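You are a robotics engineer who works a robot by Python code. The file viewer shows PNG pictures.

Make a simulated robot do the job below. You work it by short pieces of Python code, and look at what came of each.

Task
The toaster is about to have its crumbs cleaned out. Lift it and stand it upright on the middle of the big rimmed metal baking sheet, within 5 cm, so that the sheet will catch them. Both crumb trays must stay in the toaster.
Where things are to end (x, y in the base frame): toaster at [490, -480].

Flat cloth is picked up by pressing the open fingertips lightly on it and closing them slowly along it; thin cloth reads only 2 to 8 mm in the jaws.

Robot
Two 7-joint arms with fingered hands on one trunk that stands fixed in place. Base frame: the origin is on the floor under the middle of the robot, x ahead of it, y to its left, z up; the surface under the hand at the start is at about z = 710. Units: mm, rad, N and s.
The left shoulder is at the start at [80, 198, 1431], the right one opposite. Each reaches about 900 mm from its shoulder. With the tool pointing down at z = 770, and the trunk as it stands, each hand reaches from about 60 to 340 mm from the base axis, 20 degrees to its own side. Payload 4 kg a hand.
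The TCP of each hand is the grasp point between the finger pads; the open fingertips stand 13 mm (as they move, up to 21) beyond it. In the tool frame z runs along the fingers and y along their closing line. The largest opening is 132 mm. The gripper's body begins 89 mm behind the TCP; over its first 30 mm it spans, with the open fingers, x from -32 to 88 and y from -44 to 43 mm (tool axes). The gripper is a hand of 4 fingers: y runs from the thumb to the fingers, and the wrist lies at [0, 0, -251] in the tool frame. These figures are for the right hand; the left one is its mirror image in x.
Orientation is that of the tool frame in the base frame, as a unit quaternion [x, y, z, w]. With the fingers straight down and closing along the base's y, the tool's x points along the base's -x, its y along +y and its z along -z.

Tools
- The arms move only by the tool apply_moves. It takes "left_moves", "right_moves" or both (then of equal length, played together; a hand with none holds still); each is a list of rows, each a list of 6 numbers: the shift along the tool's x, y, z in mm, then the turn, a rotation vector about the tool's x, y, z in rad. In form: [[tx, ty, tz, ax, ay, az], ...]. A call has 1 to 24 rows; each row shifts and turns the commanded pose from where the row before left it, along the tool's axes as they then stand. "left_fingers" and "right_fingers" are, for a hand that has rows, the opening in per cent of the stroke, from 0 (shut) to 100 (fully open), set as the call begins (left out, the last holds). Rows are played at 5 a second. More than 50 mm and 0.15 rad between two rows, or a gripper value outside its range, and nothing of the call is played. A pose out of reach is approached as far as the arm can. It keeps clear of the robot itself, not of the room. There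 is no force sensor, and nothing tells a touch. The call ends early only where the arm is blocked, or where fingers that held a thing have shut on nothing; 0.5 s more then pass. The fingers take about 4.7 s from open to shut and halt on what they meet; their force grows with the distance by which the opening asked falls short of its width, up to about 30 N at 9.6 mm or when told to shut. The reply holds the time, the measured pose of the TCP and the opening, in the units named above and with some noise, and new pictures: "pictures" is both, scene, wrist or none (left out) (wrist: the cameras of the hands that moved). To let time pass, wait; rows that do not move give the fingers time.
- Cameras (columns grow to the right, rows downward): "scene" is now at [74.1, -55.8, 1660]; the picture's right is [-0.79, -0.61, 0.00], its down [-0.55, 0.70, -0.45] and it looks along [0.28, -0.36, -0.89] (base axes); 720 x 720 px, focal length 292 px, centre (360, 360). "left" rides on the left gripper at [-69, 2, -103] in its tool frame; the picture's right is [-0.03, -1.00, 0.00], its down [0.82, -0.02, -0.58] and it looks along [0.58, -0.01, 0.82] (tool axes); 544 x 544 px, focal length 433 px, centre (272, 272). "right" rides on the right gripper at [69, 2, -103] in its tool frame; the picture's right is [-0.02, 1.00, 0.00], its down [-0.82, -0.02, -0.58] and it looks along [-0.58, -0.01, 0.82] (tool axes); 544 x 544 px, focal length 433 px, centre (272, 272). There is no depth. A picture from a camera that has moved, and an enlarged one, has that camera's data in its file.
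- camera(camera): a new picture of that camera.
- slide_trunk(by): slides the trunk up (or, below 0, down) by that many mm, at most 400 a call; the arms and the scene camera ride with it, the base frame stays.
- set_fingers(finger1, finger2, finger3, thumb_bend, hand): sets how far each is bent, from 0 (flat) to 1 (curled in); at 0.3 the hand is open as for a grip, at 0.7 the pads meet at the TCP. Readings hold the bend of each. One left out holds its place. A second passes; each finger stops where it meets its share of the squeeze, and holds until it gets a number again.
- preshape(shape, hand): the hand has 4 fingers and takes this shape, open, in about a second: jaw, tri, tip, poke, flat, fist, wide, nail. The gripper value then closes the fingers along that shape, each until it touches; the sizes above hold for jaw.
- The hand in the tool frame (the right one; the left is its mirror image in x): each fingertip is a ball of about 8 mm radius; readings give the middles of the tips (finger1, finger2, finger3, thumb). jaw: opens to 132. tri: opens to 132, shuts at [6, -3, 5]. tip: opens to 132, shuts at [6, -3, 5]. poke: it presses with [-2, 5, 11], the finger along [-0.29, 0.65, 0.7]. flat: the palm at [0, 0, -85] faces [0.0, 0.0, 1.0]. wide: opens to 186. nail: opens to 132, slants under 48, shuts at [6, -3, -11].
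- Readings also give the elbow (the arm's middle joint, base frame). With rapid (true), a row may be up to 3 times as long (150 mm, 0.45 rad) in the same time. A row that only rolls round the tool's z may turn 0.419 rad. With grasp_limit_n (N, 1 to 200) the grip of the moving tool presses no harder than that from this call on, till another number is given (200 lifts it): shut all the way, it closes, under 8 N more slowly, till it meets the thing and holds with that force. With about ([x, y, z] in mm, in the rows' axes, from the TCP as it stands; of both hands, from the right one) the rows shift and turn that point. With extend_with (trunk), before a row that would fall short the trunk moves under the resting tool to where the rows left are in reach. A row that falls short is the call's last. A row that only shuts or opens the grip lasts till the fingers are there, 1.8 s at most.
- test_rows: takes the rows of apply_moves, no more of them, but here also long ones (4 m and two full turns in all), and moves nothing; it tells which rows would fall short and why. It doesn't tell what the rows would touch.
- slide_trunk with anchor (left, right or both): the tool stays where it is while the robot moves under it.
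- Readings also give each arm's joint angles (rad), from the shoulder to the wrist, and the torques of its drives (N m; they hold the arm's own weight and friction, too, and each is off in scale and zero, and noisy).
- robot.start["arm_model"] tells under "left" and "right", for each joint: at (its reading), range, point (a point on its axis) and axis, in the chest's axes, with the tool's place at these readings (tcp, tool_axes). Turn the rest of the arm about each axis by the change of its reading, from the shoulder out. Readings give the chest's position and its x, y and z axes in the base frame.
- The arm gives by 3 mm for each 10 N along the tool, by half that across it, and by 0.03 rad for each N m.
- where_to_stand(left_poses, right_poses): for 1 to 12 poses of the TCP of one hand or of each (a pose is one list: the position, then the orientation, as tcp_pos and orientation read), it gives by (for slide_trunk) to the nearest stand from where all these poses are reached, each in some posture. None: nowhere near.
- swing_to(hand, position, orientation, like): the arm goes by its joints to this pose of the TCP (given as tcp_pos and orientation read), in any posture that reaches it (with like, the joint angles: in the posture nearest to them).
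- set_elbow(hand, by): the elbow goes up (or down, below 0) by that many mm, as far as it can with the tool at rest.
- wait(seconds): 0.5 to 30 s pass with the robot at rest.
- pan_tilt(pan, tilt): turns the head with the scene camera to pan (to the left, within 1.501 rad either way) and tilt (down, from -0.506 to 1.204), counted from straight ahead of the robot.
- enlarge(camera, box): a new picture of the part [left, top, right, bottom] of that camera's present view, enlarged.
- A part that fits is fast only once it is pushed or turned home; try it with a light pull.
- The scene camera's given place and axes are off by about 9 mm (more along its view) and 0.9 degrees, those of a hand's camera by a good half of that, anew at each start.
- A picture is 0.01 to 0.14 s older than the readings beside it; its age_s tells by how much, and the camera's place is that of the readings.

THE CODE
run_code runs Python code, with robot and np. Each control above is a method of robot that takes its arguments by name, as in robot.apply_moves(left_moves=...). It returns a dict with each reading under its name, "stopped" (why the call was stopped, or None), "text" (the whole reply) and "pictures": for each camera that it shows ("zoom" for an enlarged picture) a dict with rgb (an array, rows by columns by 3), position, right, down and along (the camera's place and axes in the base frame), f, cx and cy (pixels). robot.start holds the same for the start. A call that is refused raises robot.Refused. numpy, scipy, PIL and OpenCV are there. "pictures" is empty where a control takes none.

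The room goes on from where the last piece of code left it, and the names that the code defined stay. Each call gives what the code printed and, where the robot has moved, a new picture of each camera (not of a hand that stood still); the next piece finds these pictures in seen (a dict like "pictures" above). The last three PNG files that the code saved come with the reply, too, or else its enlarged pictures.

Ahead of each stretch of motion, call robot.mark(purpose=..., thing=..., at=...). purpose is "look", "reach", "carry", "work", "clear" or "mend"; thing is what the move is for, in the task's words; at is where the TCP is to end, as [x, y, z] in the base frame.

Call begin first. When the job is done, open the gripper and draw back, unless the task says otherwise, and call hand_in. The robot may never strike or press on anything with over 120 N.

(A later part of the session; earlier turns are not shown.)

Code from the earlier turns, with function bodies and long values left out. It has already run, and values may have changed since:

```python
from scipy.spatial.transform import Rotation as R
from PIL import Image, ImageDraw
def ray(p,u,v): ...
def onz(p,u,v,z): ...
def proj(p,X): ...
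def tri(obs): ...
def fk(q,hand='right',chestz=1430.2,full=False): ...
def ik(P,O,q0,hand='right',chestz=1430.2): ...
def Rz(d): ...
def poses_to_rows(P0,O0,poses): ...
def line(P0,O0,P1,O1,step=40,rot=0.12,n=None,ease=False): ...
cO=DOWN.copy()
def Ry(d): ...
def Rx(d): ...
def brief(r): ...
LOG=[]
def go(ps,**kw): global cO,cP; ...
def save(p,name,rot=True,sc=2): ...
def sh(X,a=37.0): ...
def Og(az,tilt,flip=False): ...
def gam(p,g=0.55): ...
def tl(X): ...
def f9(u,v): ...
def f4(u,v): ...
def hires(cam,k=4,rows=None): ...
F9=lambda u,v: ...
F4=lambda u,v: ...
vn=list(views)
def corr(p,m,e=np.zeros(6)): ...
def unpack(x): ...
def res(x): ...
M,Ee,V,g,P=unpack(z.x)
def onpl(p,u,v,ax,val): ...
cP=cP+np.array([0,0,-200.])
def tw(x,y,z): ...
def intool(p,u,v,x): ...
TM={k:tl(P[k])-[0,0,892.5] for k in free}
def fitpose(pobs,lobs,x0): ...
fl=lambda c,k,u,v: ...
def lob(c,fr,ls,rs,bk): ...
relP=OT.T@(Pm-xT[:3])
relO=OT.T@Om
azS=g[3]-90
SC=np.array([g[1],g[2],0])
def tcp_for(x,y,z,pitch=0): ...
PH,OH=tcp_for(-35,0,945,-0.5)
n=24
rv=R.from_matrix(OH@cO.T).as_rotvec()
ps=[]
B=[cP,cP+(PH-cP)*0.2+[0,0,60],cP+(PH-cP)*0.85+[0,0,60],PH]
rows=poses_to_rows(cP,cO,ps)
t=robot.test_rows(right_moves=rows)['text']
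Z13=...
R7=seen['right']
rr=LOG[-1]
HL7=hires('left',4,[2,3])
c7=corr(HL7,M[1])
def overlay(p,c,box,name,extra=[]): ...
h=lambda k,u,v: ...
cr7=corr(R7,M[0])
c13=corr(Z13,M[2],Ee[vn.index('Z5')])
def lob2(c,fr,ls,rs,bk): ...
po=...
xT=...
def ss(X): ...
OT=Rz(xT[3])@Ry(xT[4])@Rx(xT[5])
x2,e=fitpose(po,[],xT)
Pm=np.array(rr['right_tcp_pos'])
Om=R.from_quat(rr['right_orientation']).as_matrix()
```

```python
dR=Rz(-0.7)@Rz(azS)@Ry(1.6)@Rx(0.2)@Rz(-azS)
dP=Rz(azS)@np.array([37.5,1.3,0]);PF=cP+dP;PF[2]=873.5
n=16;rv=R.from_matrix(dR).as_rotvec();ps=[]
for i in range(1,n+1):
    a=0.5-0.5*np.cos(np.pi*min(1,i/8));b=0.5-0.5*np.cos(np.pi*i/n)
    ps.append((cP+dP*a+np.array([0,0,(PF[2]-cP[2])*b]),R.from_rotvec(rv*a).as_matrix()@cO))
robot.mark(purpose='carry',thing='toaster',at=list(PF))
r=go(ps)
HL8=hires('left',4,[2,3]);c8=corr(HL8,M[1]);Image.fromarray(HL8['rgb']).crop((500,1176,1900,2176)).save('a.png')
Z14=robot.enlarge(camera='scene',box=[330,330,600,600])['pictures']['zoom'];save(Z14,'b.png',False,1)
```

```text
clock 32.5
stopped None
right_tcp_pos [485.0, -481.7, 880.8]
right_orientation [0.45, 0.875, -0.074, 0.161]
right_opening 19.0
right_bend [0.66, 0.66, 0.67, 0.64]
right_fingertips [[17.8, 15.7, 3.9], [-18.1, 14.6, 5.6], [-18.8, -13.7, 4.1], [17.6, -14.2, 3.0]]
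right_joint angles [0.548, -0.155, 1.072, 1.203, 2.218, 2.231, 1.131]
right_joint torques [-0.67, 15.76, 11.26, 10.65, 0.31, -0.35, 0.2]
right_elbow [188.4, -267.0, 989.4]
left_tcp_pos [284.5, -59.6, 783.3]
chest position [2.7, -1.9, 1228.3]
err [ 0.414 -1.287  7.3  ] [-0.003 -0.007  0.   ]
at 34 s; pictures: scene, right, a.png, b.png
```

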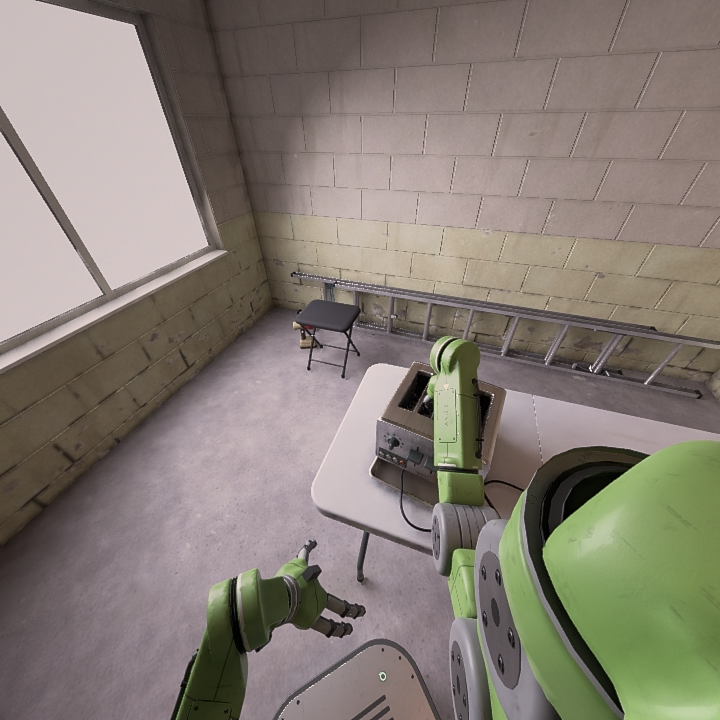

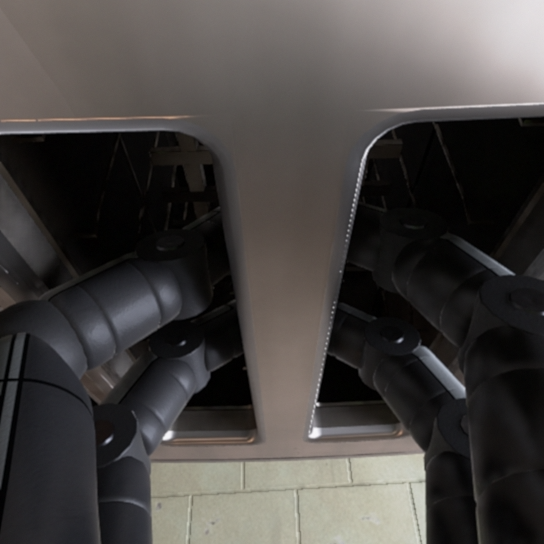

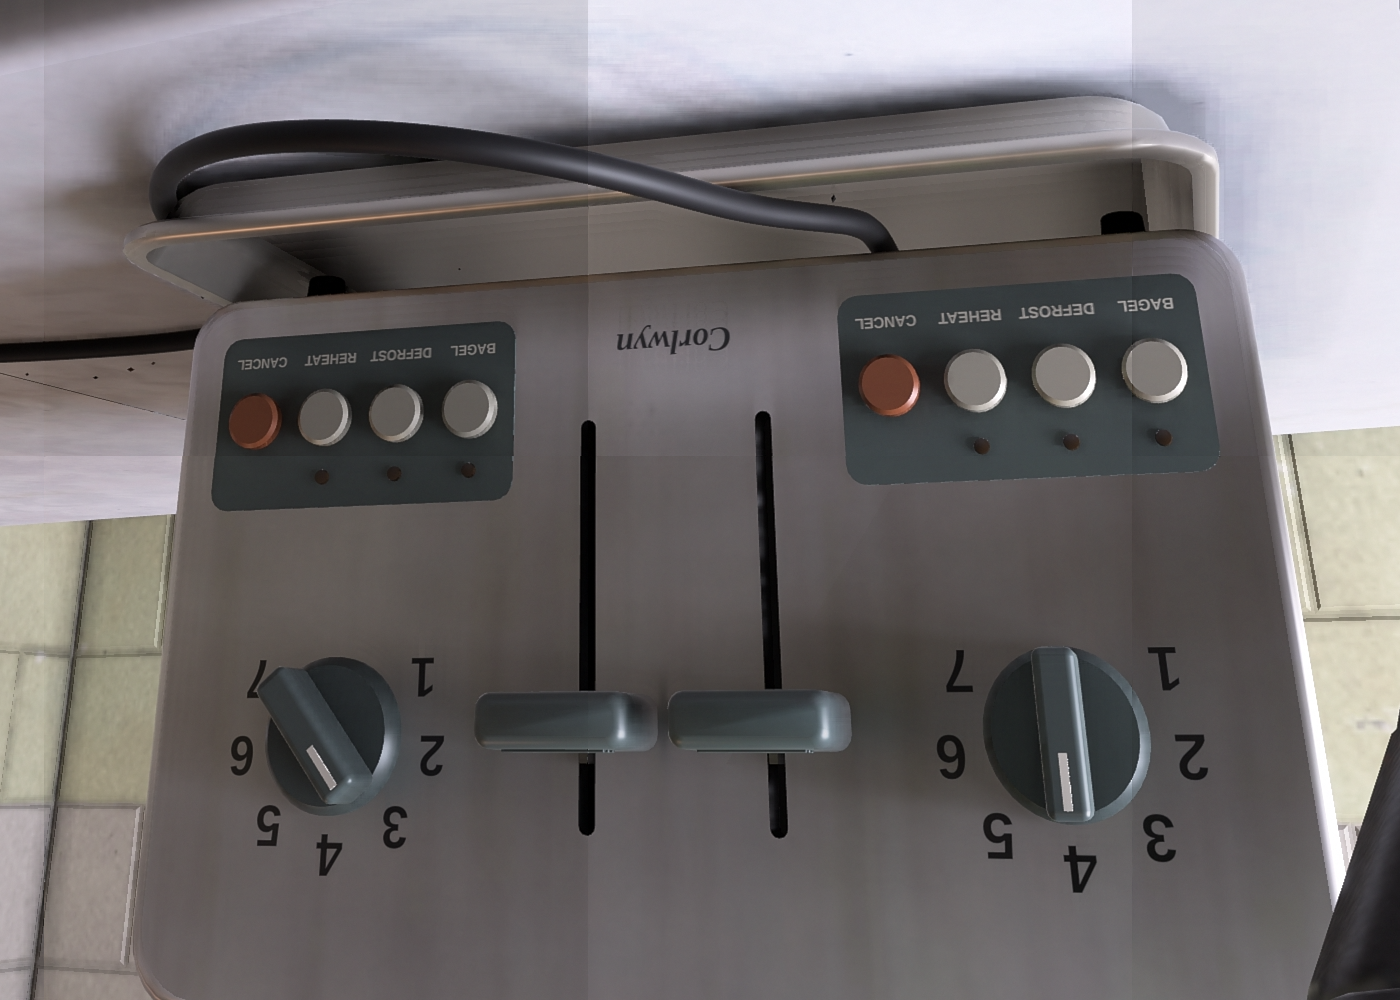

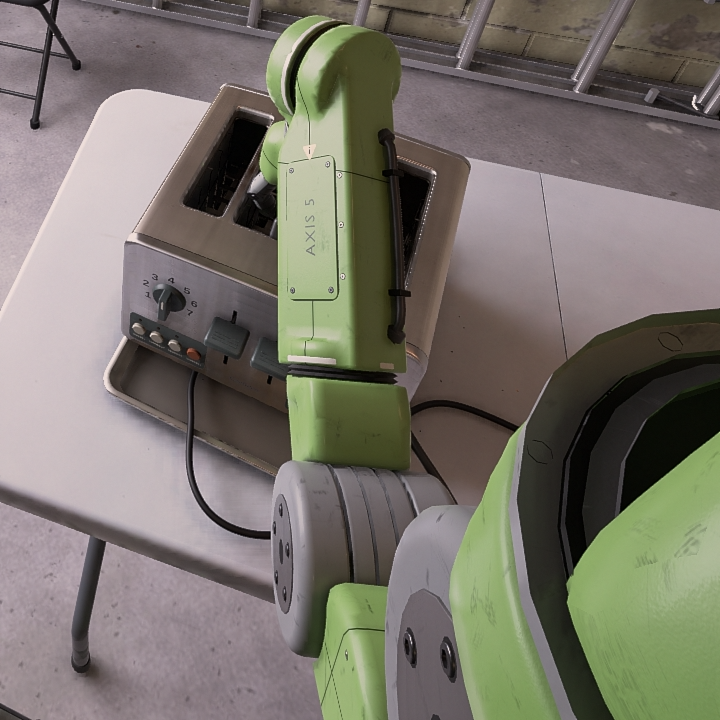

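```python
R8=seen['right'];rr=LOG[-1];cr8=corr(R8,M[0])
TM['footFL']=np.array([-120,112.3,-184.]);TM['footFR']=np.array([-120,-112.3,-184.]);TM['footBL']=np.array([92,112.3,-184.]);TM['footBR']=np.array([92,-112.3,-184.])
h=lambda k,u,v:(c8,k,u+500,v+1176)
po=[h('cancel',889,383),h('bagel',1155,369),h('cancelR',253,420),h('bagelR',469,408),h('tbl',763,411),h('tbr',589,420),h('ttl',780,838),h('ttr',586,835),h('4',1081,869),h('4r',329,855),h('footFL',1121,215),h('footFR',329,279)]
for lo in ([],lob(cr8,[(100,118),(450,106)],[(351,150),(307,432)],[(234,150),(260,436)],[(210,445),(350,441)])):
    xF,e=fitpose(po,lo,xT);OF=Rz(xF[3])@Ry(xF[4])@Rx(xF[5]);print(xF,np.abs(e).max(),'body centre',xF[:3]+OF@[-11,0,0])
    print([ss(xF[:3]+OF@TM[k]) for k in TM if 'foot' in k])
print(OF.T@(np.array(rr['right_tcp_pos'])-xF[:3]),OF.T@(cP-xF[:3]))
```

```text
[ 493.442 -488.465  898.943  -54.27    -0.318    0.009] 0.8077346000227796 body centre [ 487.019 -479.535  898.882]
[array([-107.823,  112.842,  714.298]), array([104.174, 112.584, 715.473]), array([-108.096, -111.758,  714.262]), array([ 103.901, -112.015,  715.438])]
[ 493.995 -491.621  898.116  -54.705   -0.103   -0.052] 4.159097664392722 body centre [ 487.639 -482.643  898.097]
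[array([-104.775,  112.151,  713.799]), array([107.216, 110.285, 714.18 ]), array([-106.753, -112.44 ,  714.003]), array([ 105.239, -114.306,  714.384])]
[-13.326  -1.593 -17.294] [-14.629  -1.181 -24.591]
at 34 s; pictures: none, as the robot has not moved
```

```python
PE=np.array([420,-392,1020.])
robot.mark(purpose='clear',thing='toaster',at=list(PE))
Pa=cP+Rz(azS)@np.array([1,1.2,7.5])
r=go(line(cP,cO,Pa,cO,n=3)+[(Pa,cO)]*3,right_fingers=26.5)
ft=np.array(r['right_fingertips'])
if np.abs(ft[:,1]).min()>22.5:
    Pb=cP+Rz(azS)@np.array([-12,0,55])
    r=go(line(cP,cO,Pb,cO,n=6,ease=True))
```

```text
clock 35.1
stopped None
right_tcp_pos [485.3, -480.4, 881.0]
right_orientation [0.451, 0.876, -0.073, 0.157]
right_opening 35.6
right_bend [0.6, 0.6, 0.59, 0.59]
right_fingertips [[18.9, 24.7, 4.7], [-18.0, 25.0, 4.5], [-17.7, -25.8, 4.7], [18.1, -25.0, 4.7]]
right_joint angles [0.546, -0.145, 1.068, 1.192, 2.217, 2.236, 1.129]
right_joint torques [0.06, 10.83, 8.05, 6.97, 0.01, -0.2, 0.03]
right_elbow [193.7, -266.8, 990.5]
left_tcp_pos [284.7, -59.3, 783.5]
chest position [2.1, -0.5, 1228.8]
err [-0.844  0.122  0.   ] [ 0.003 -0.001 -0.001]
clock 36.7
stopped None
right_tcp_pos [477.5, -470.0, 936.7]
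right_orientation [0.45, 0.876, -0.074, 0.157]
right_opening 35.3
right_bend [0.6, 0.6, 0.59, 0.59]
right_fingertips [[18.9, 24.7, 4.7], [-18.0, 25.0, 4.5], [-17.7, -25.8, 4.7], [19.2, -24.5, 5.3]]
right_joint angles [0.536, -0.178, 1.251, 1.154, 2.07, 2.438, 0.984]
right_joint torques [-0.05, 11.06, 8.13, 6.7, -0.08, -0.18, -0.03]
right_elbow [194.9, -266.3, 1014.1]
left_tcp_pos [284.6, -59.1, 783.6]
chest position [2.0, -0.4, 1228.8]
err [-1.624  0.789  0.7  ] [0.    0.    0.001]
at 37 s; pictures: scene, right
```

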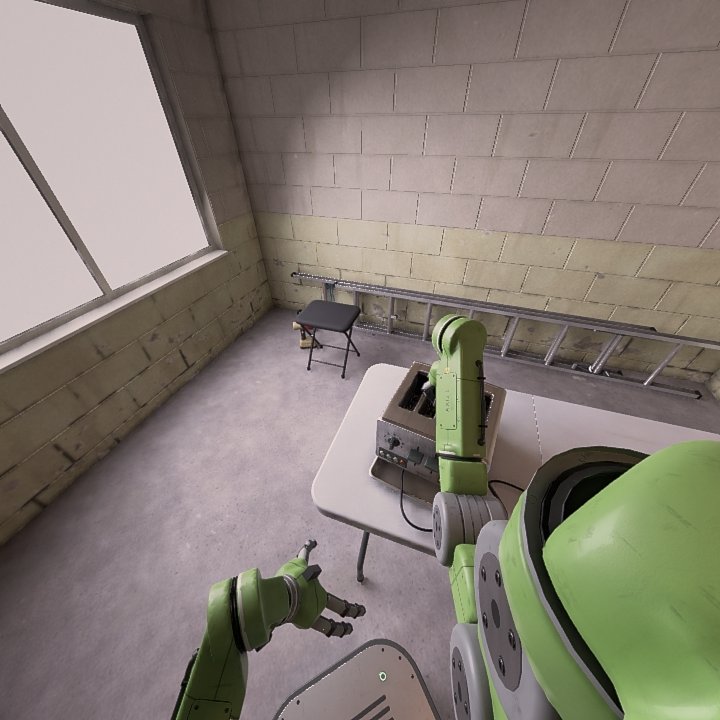

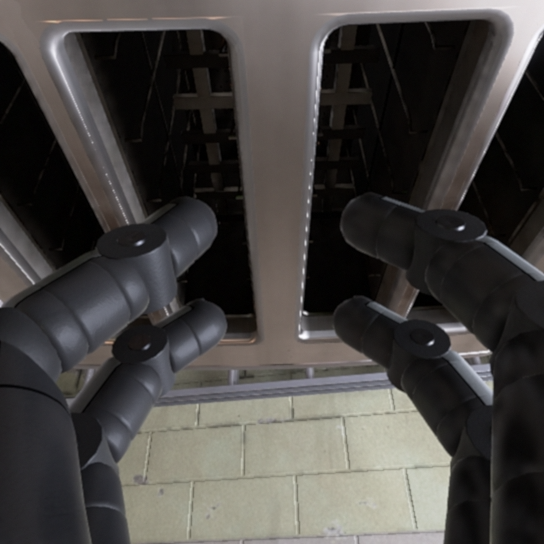

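```python
PE=np.array([425,-470,1030.])
ps=line(cP,cO,PE,cO,n=14,ease=True)
print(ik(PE,cO,np.array(LOG[-1]['right_joint angles']),'right',1229))
t=robot.test_rows(right_moves=poses_to_rows(cP,cO,ps))['text'];print(t)
if t.startswith('every row'):
    robot.mark(purpose='clear',thing='toaster',at=list(PE))
    r=go(ps,right_fingers=100)
    HL9=hires('left',4,[2,3]);Image.fromarray(HL9['rgb']).crop((500,1176,1900,2176)).save('a.png')
    Z15=robot.enlarge(camera='scene',box=[300,230,720,650])['pictures']['zoom'];save(Z15,'b.png',False,2)
```

```text
(array([ 0.612, -0.3  ,  1.658,  1.029,  1.769,  2.819,  0.581]), np.float64(0.003942650603930282))
every row is in reach
right fingertips at the last pose, as now bent (base frame): [[435.0, -443.0, 1019.0], [455.0, -471.0, 1031.0], [413.0, -501.0, 1030.0], [394.0, -473.0, 1018.0]]
clock 43.8
stopped None
right_tcp_pos [422.3, -468.8, 1029.9]
right_orientation [0.45, 0.876, -0.074, 0.157]
right_opening 131.3
right_bend [0.3, 0.3, 0.3, 0.3]
right_fingertips [[17.9, 73.7, 4.9], [-18.1, 74.4, 5.4], [-17.5, -74.2, 4.8], [19.1, -74.5, 4.7]]
right_joint angles [0.613, -0.311, 1.646, 1.063, 1.735, 2.855, 0.546]
right_joint torques [0.28, 8.99, 8.17, 5.85, -0.04, -0.14, 0.01]
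right_elbow [176.2, -268.2, 1067.2]
left_tcp_pos [284.5, -59.1, 783.5]
chest position [0.1, -0.7, 1229.8]
err [-2.7  1.2 -0.1] [0.    0.    0.001]
at 45 s; pictures: scene, right, a.png, b.png
```

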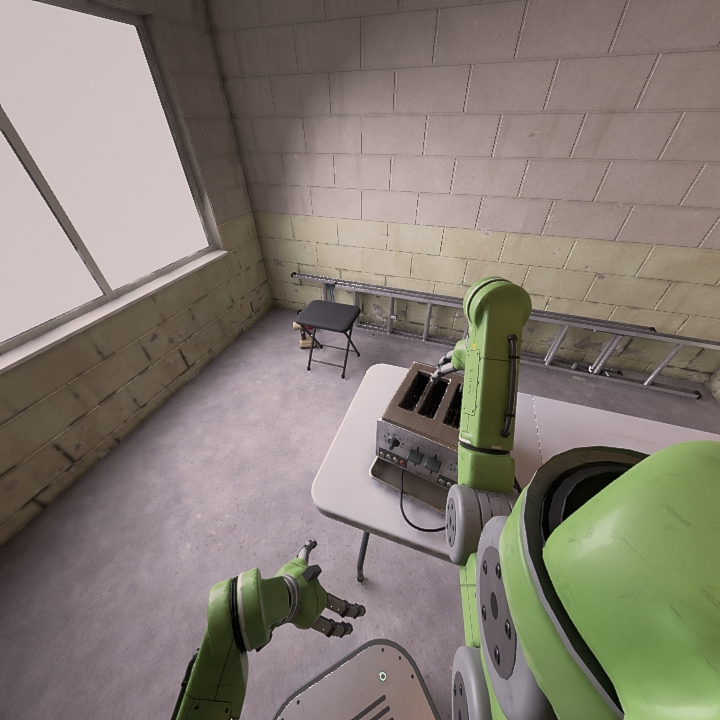

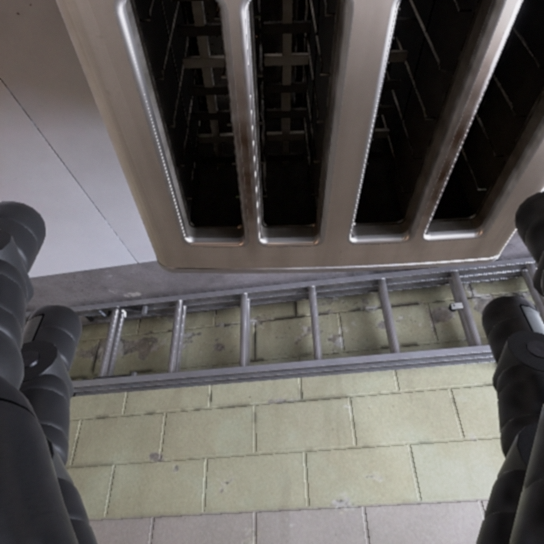

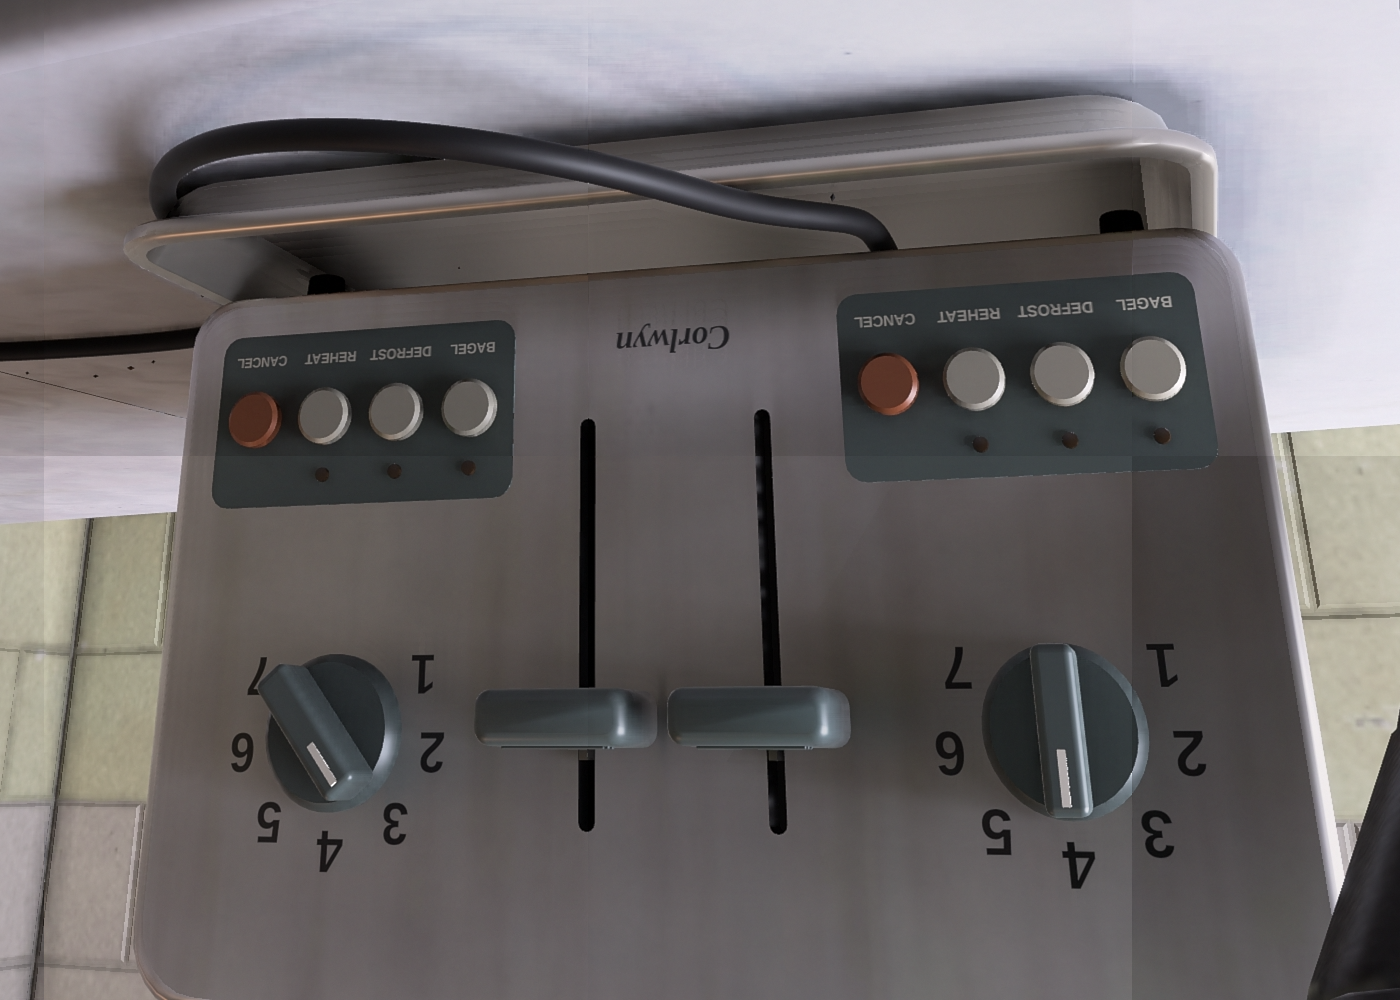

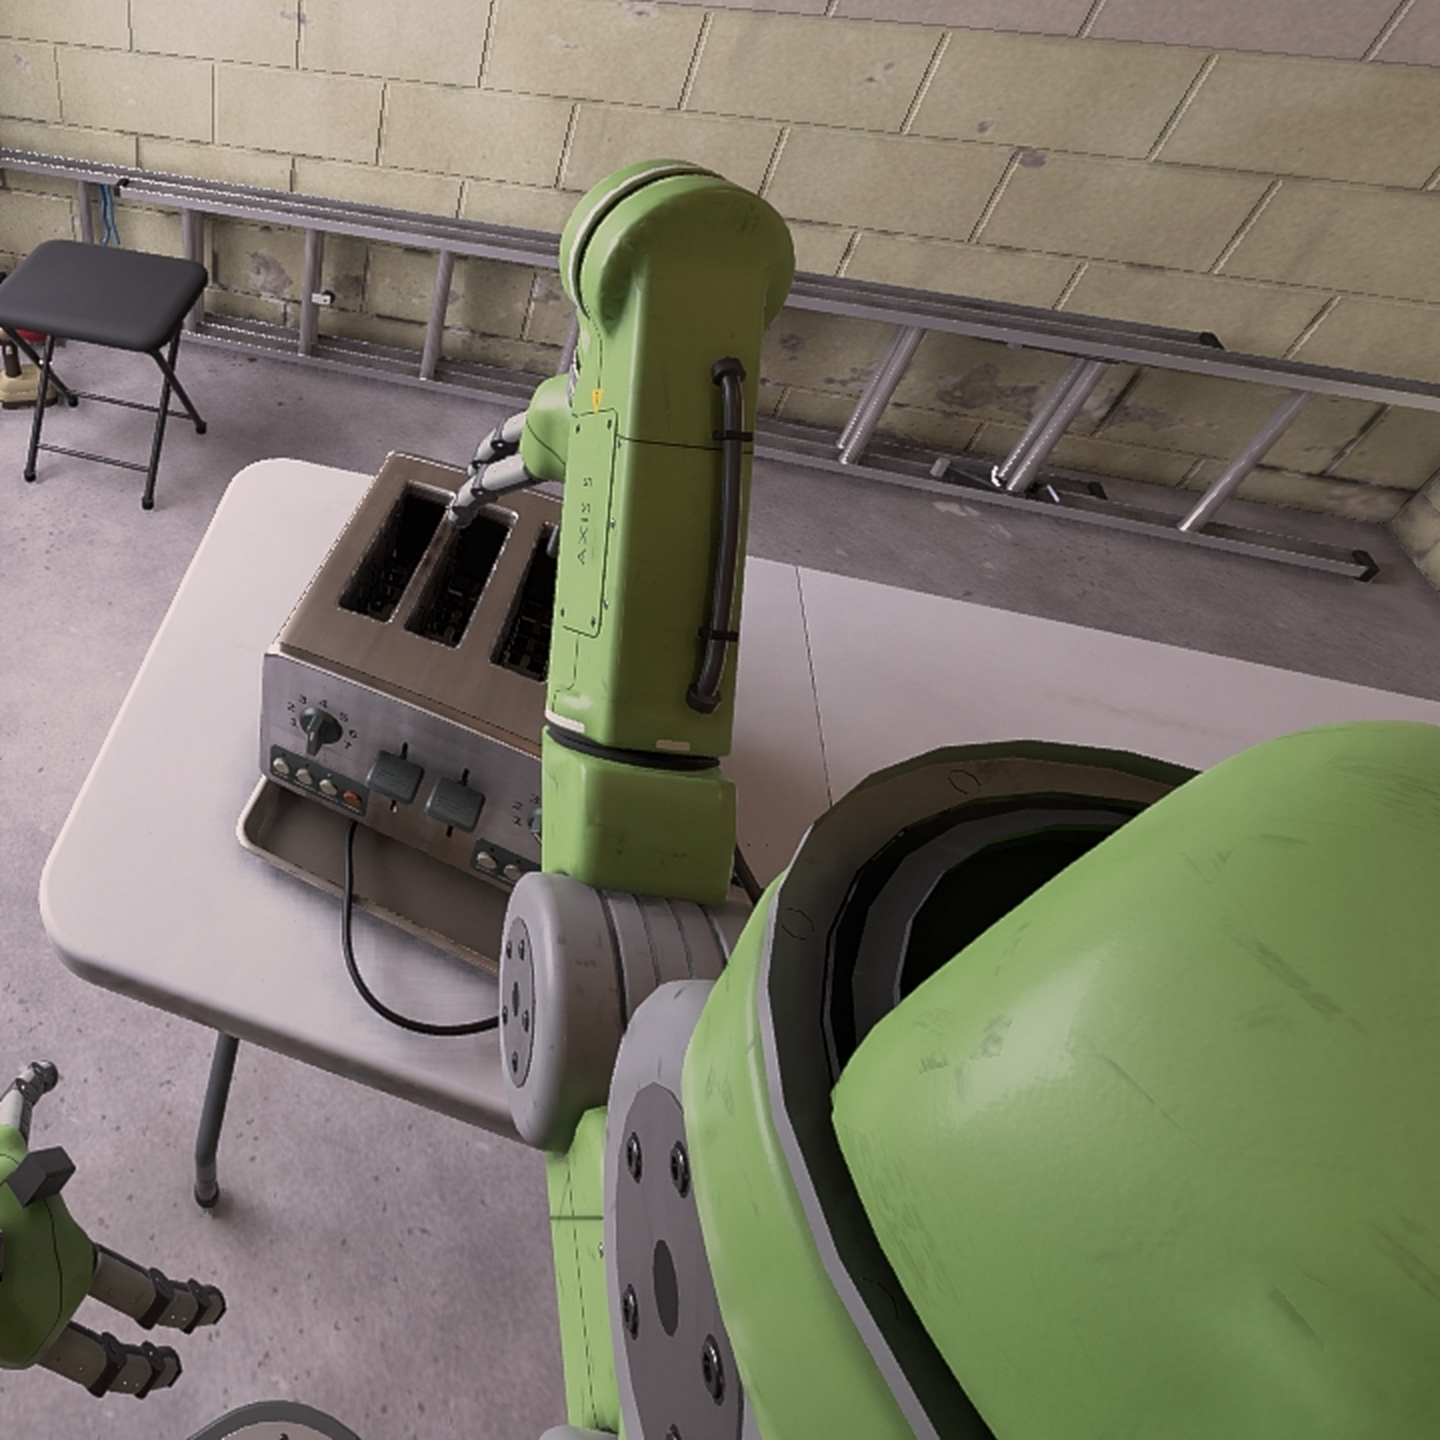

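```python
Z16=robot.enlarge(camera='right',box=[140,0,360,220])['pictures']['zoom'];save(gam(Z16,0.45),'a.png',False,2)
```

```text
at 49 s; pictures: a.png
```

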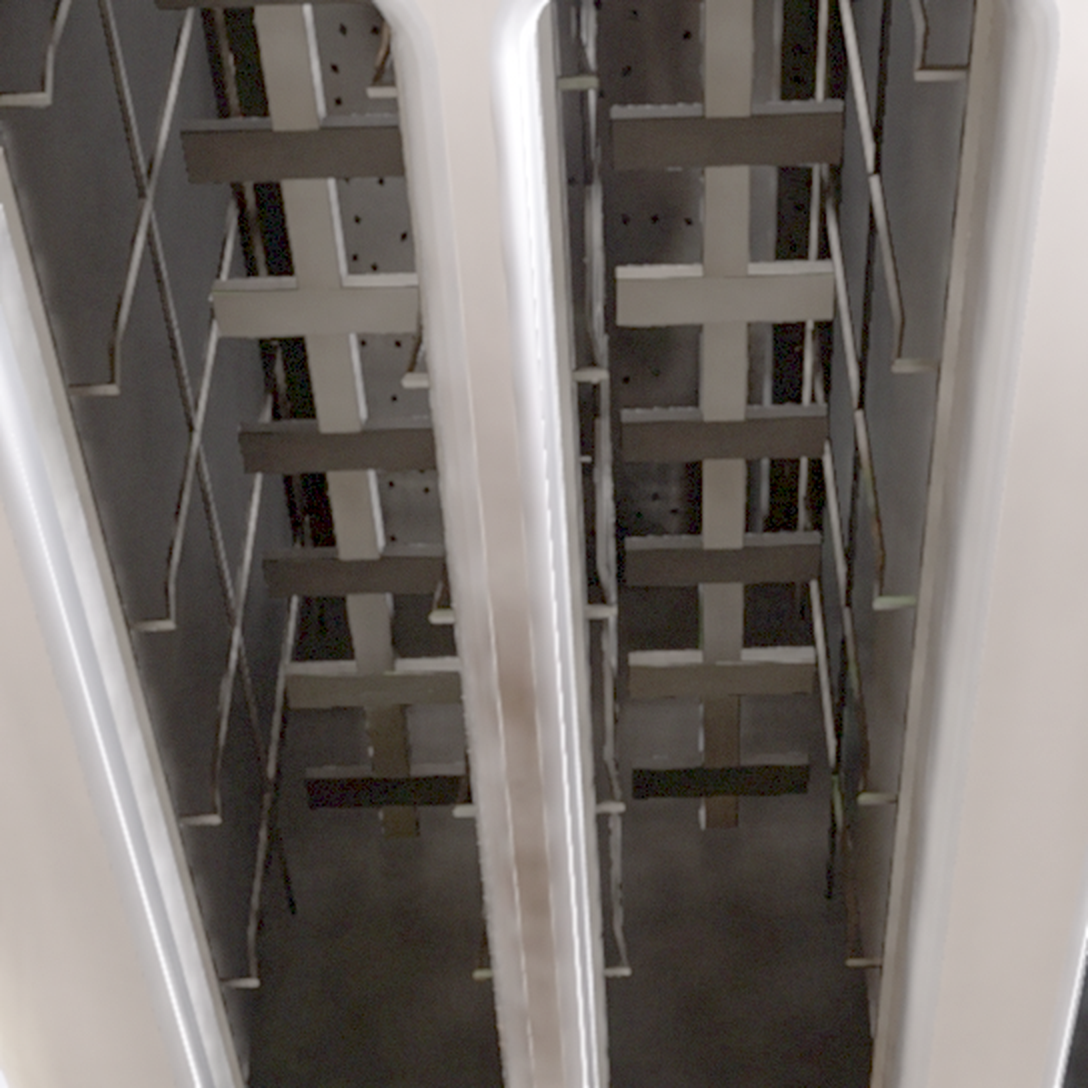

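Request:
hand_in()

```text
Handed in.
```

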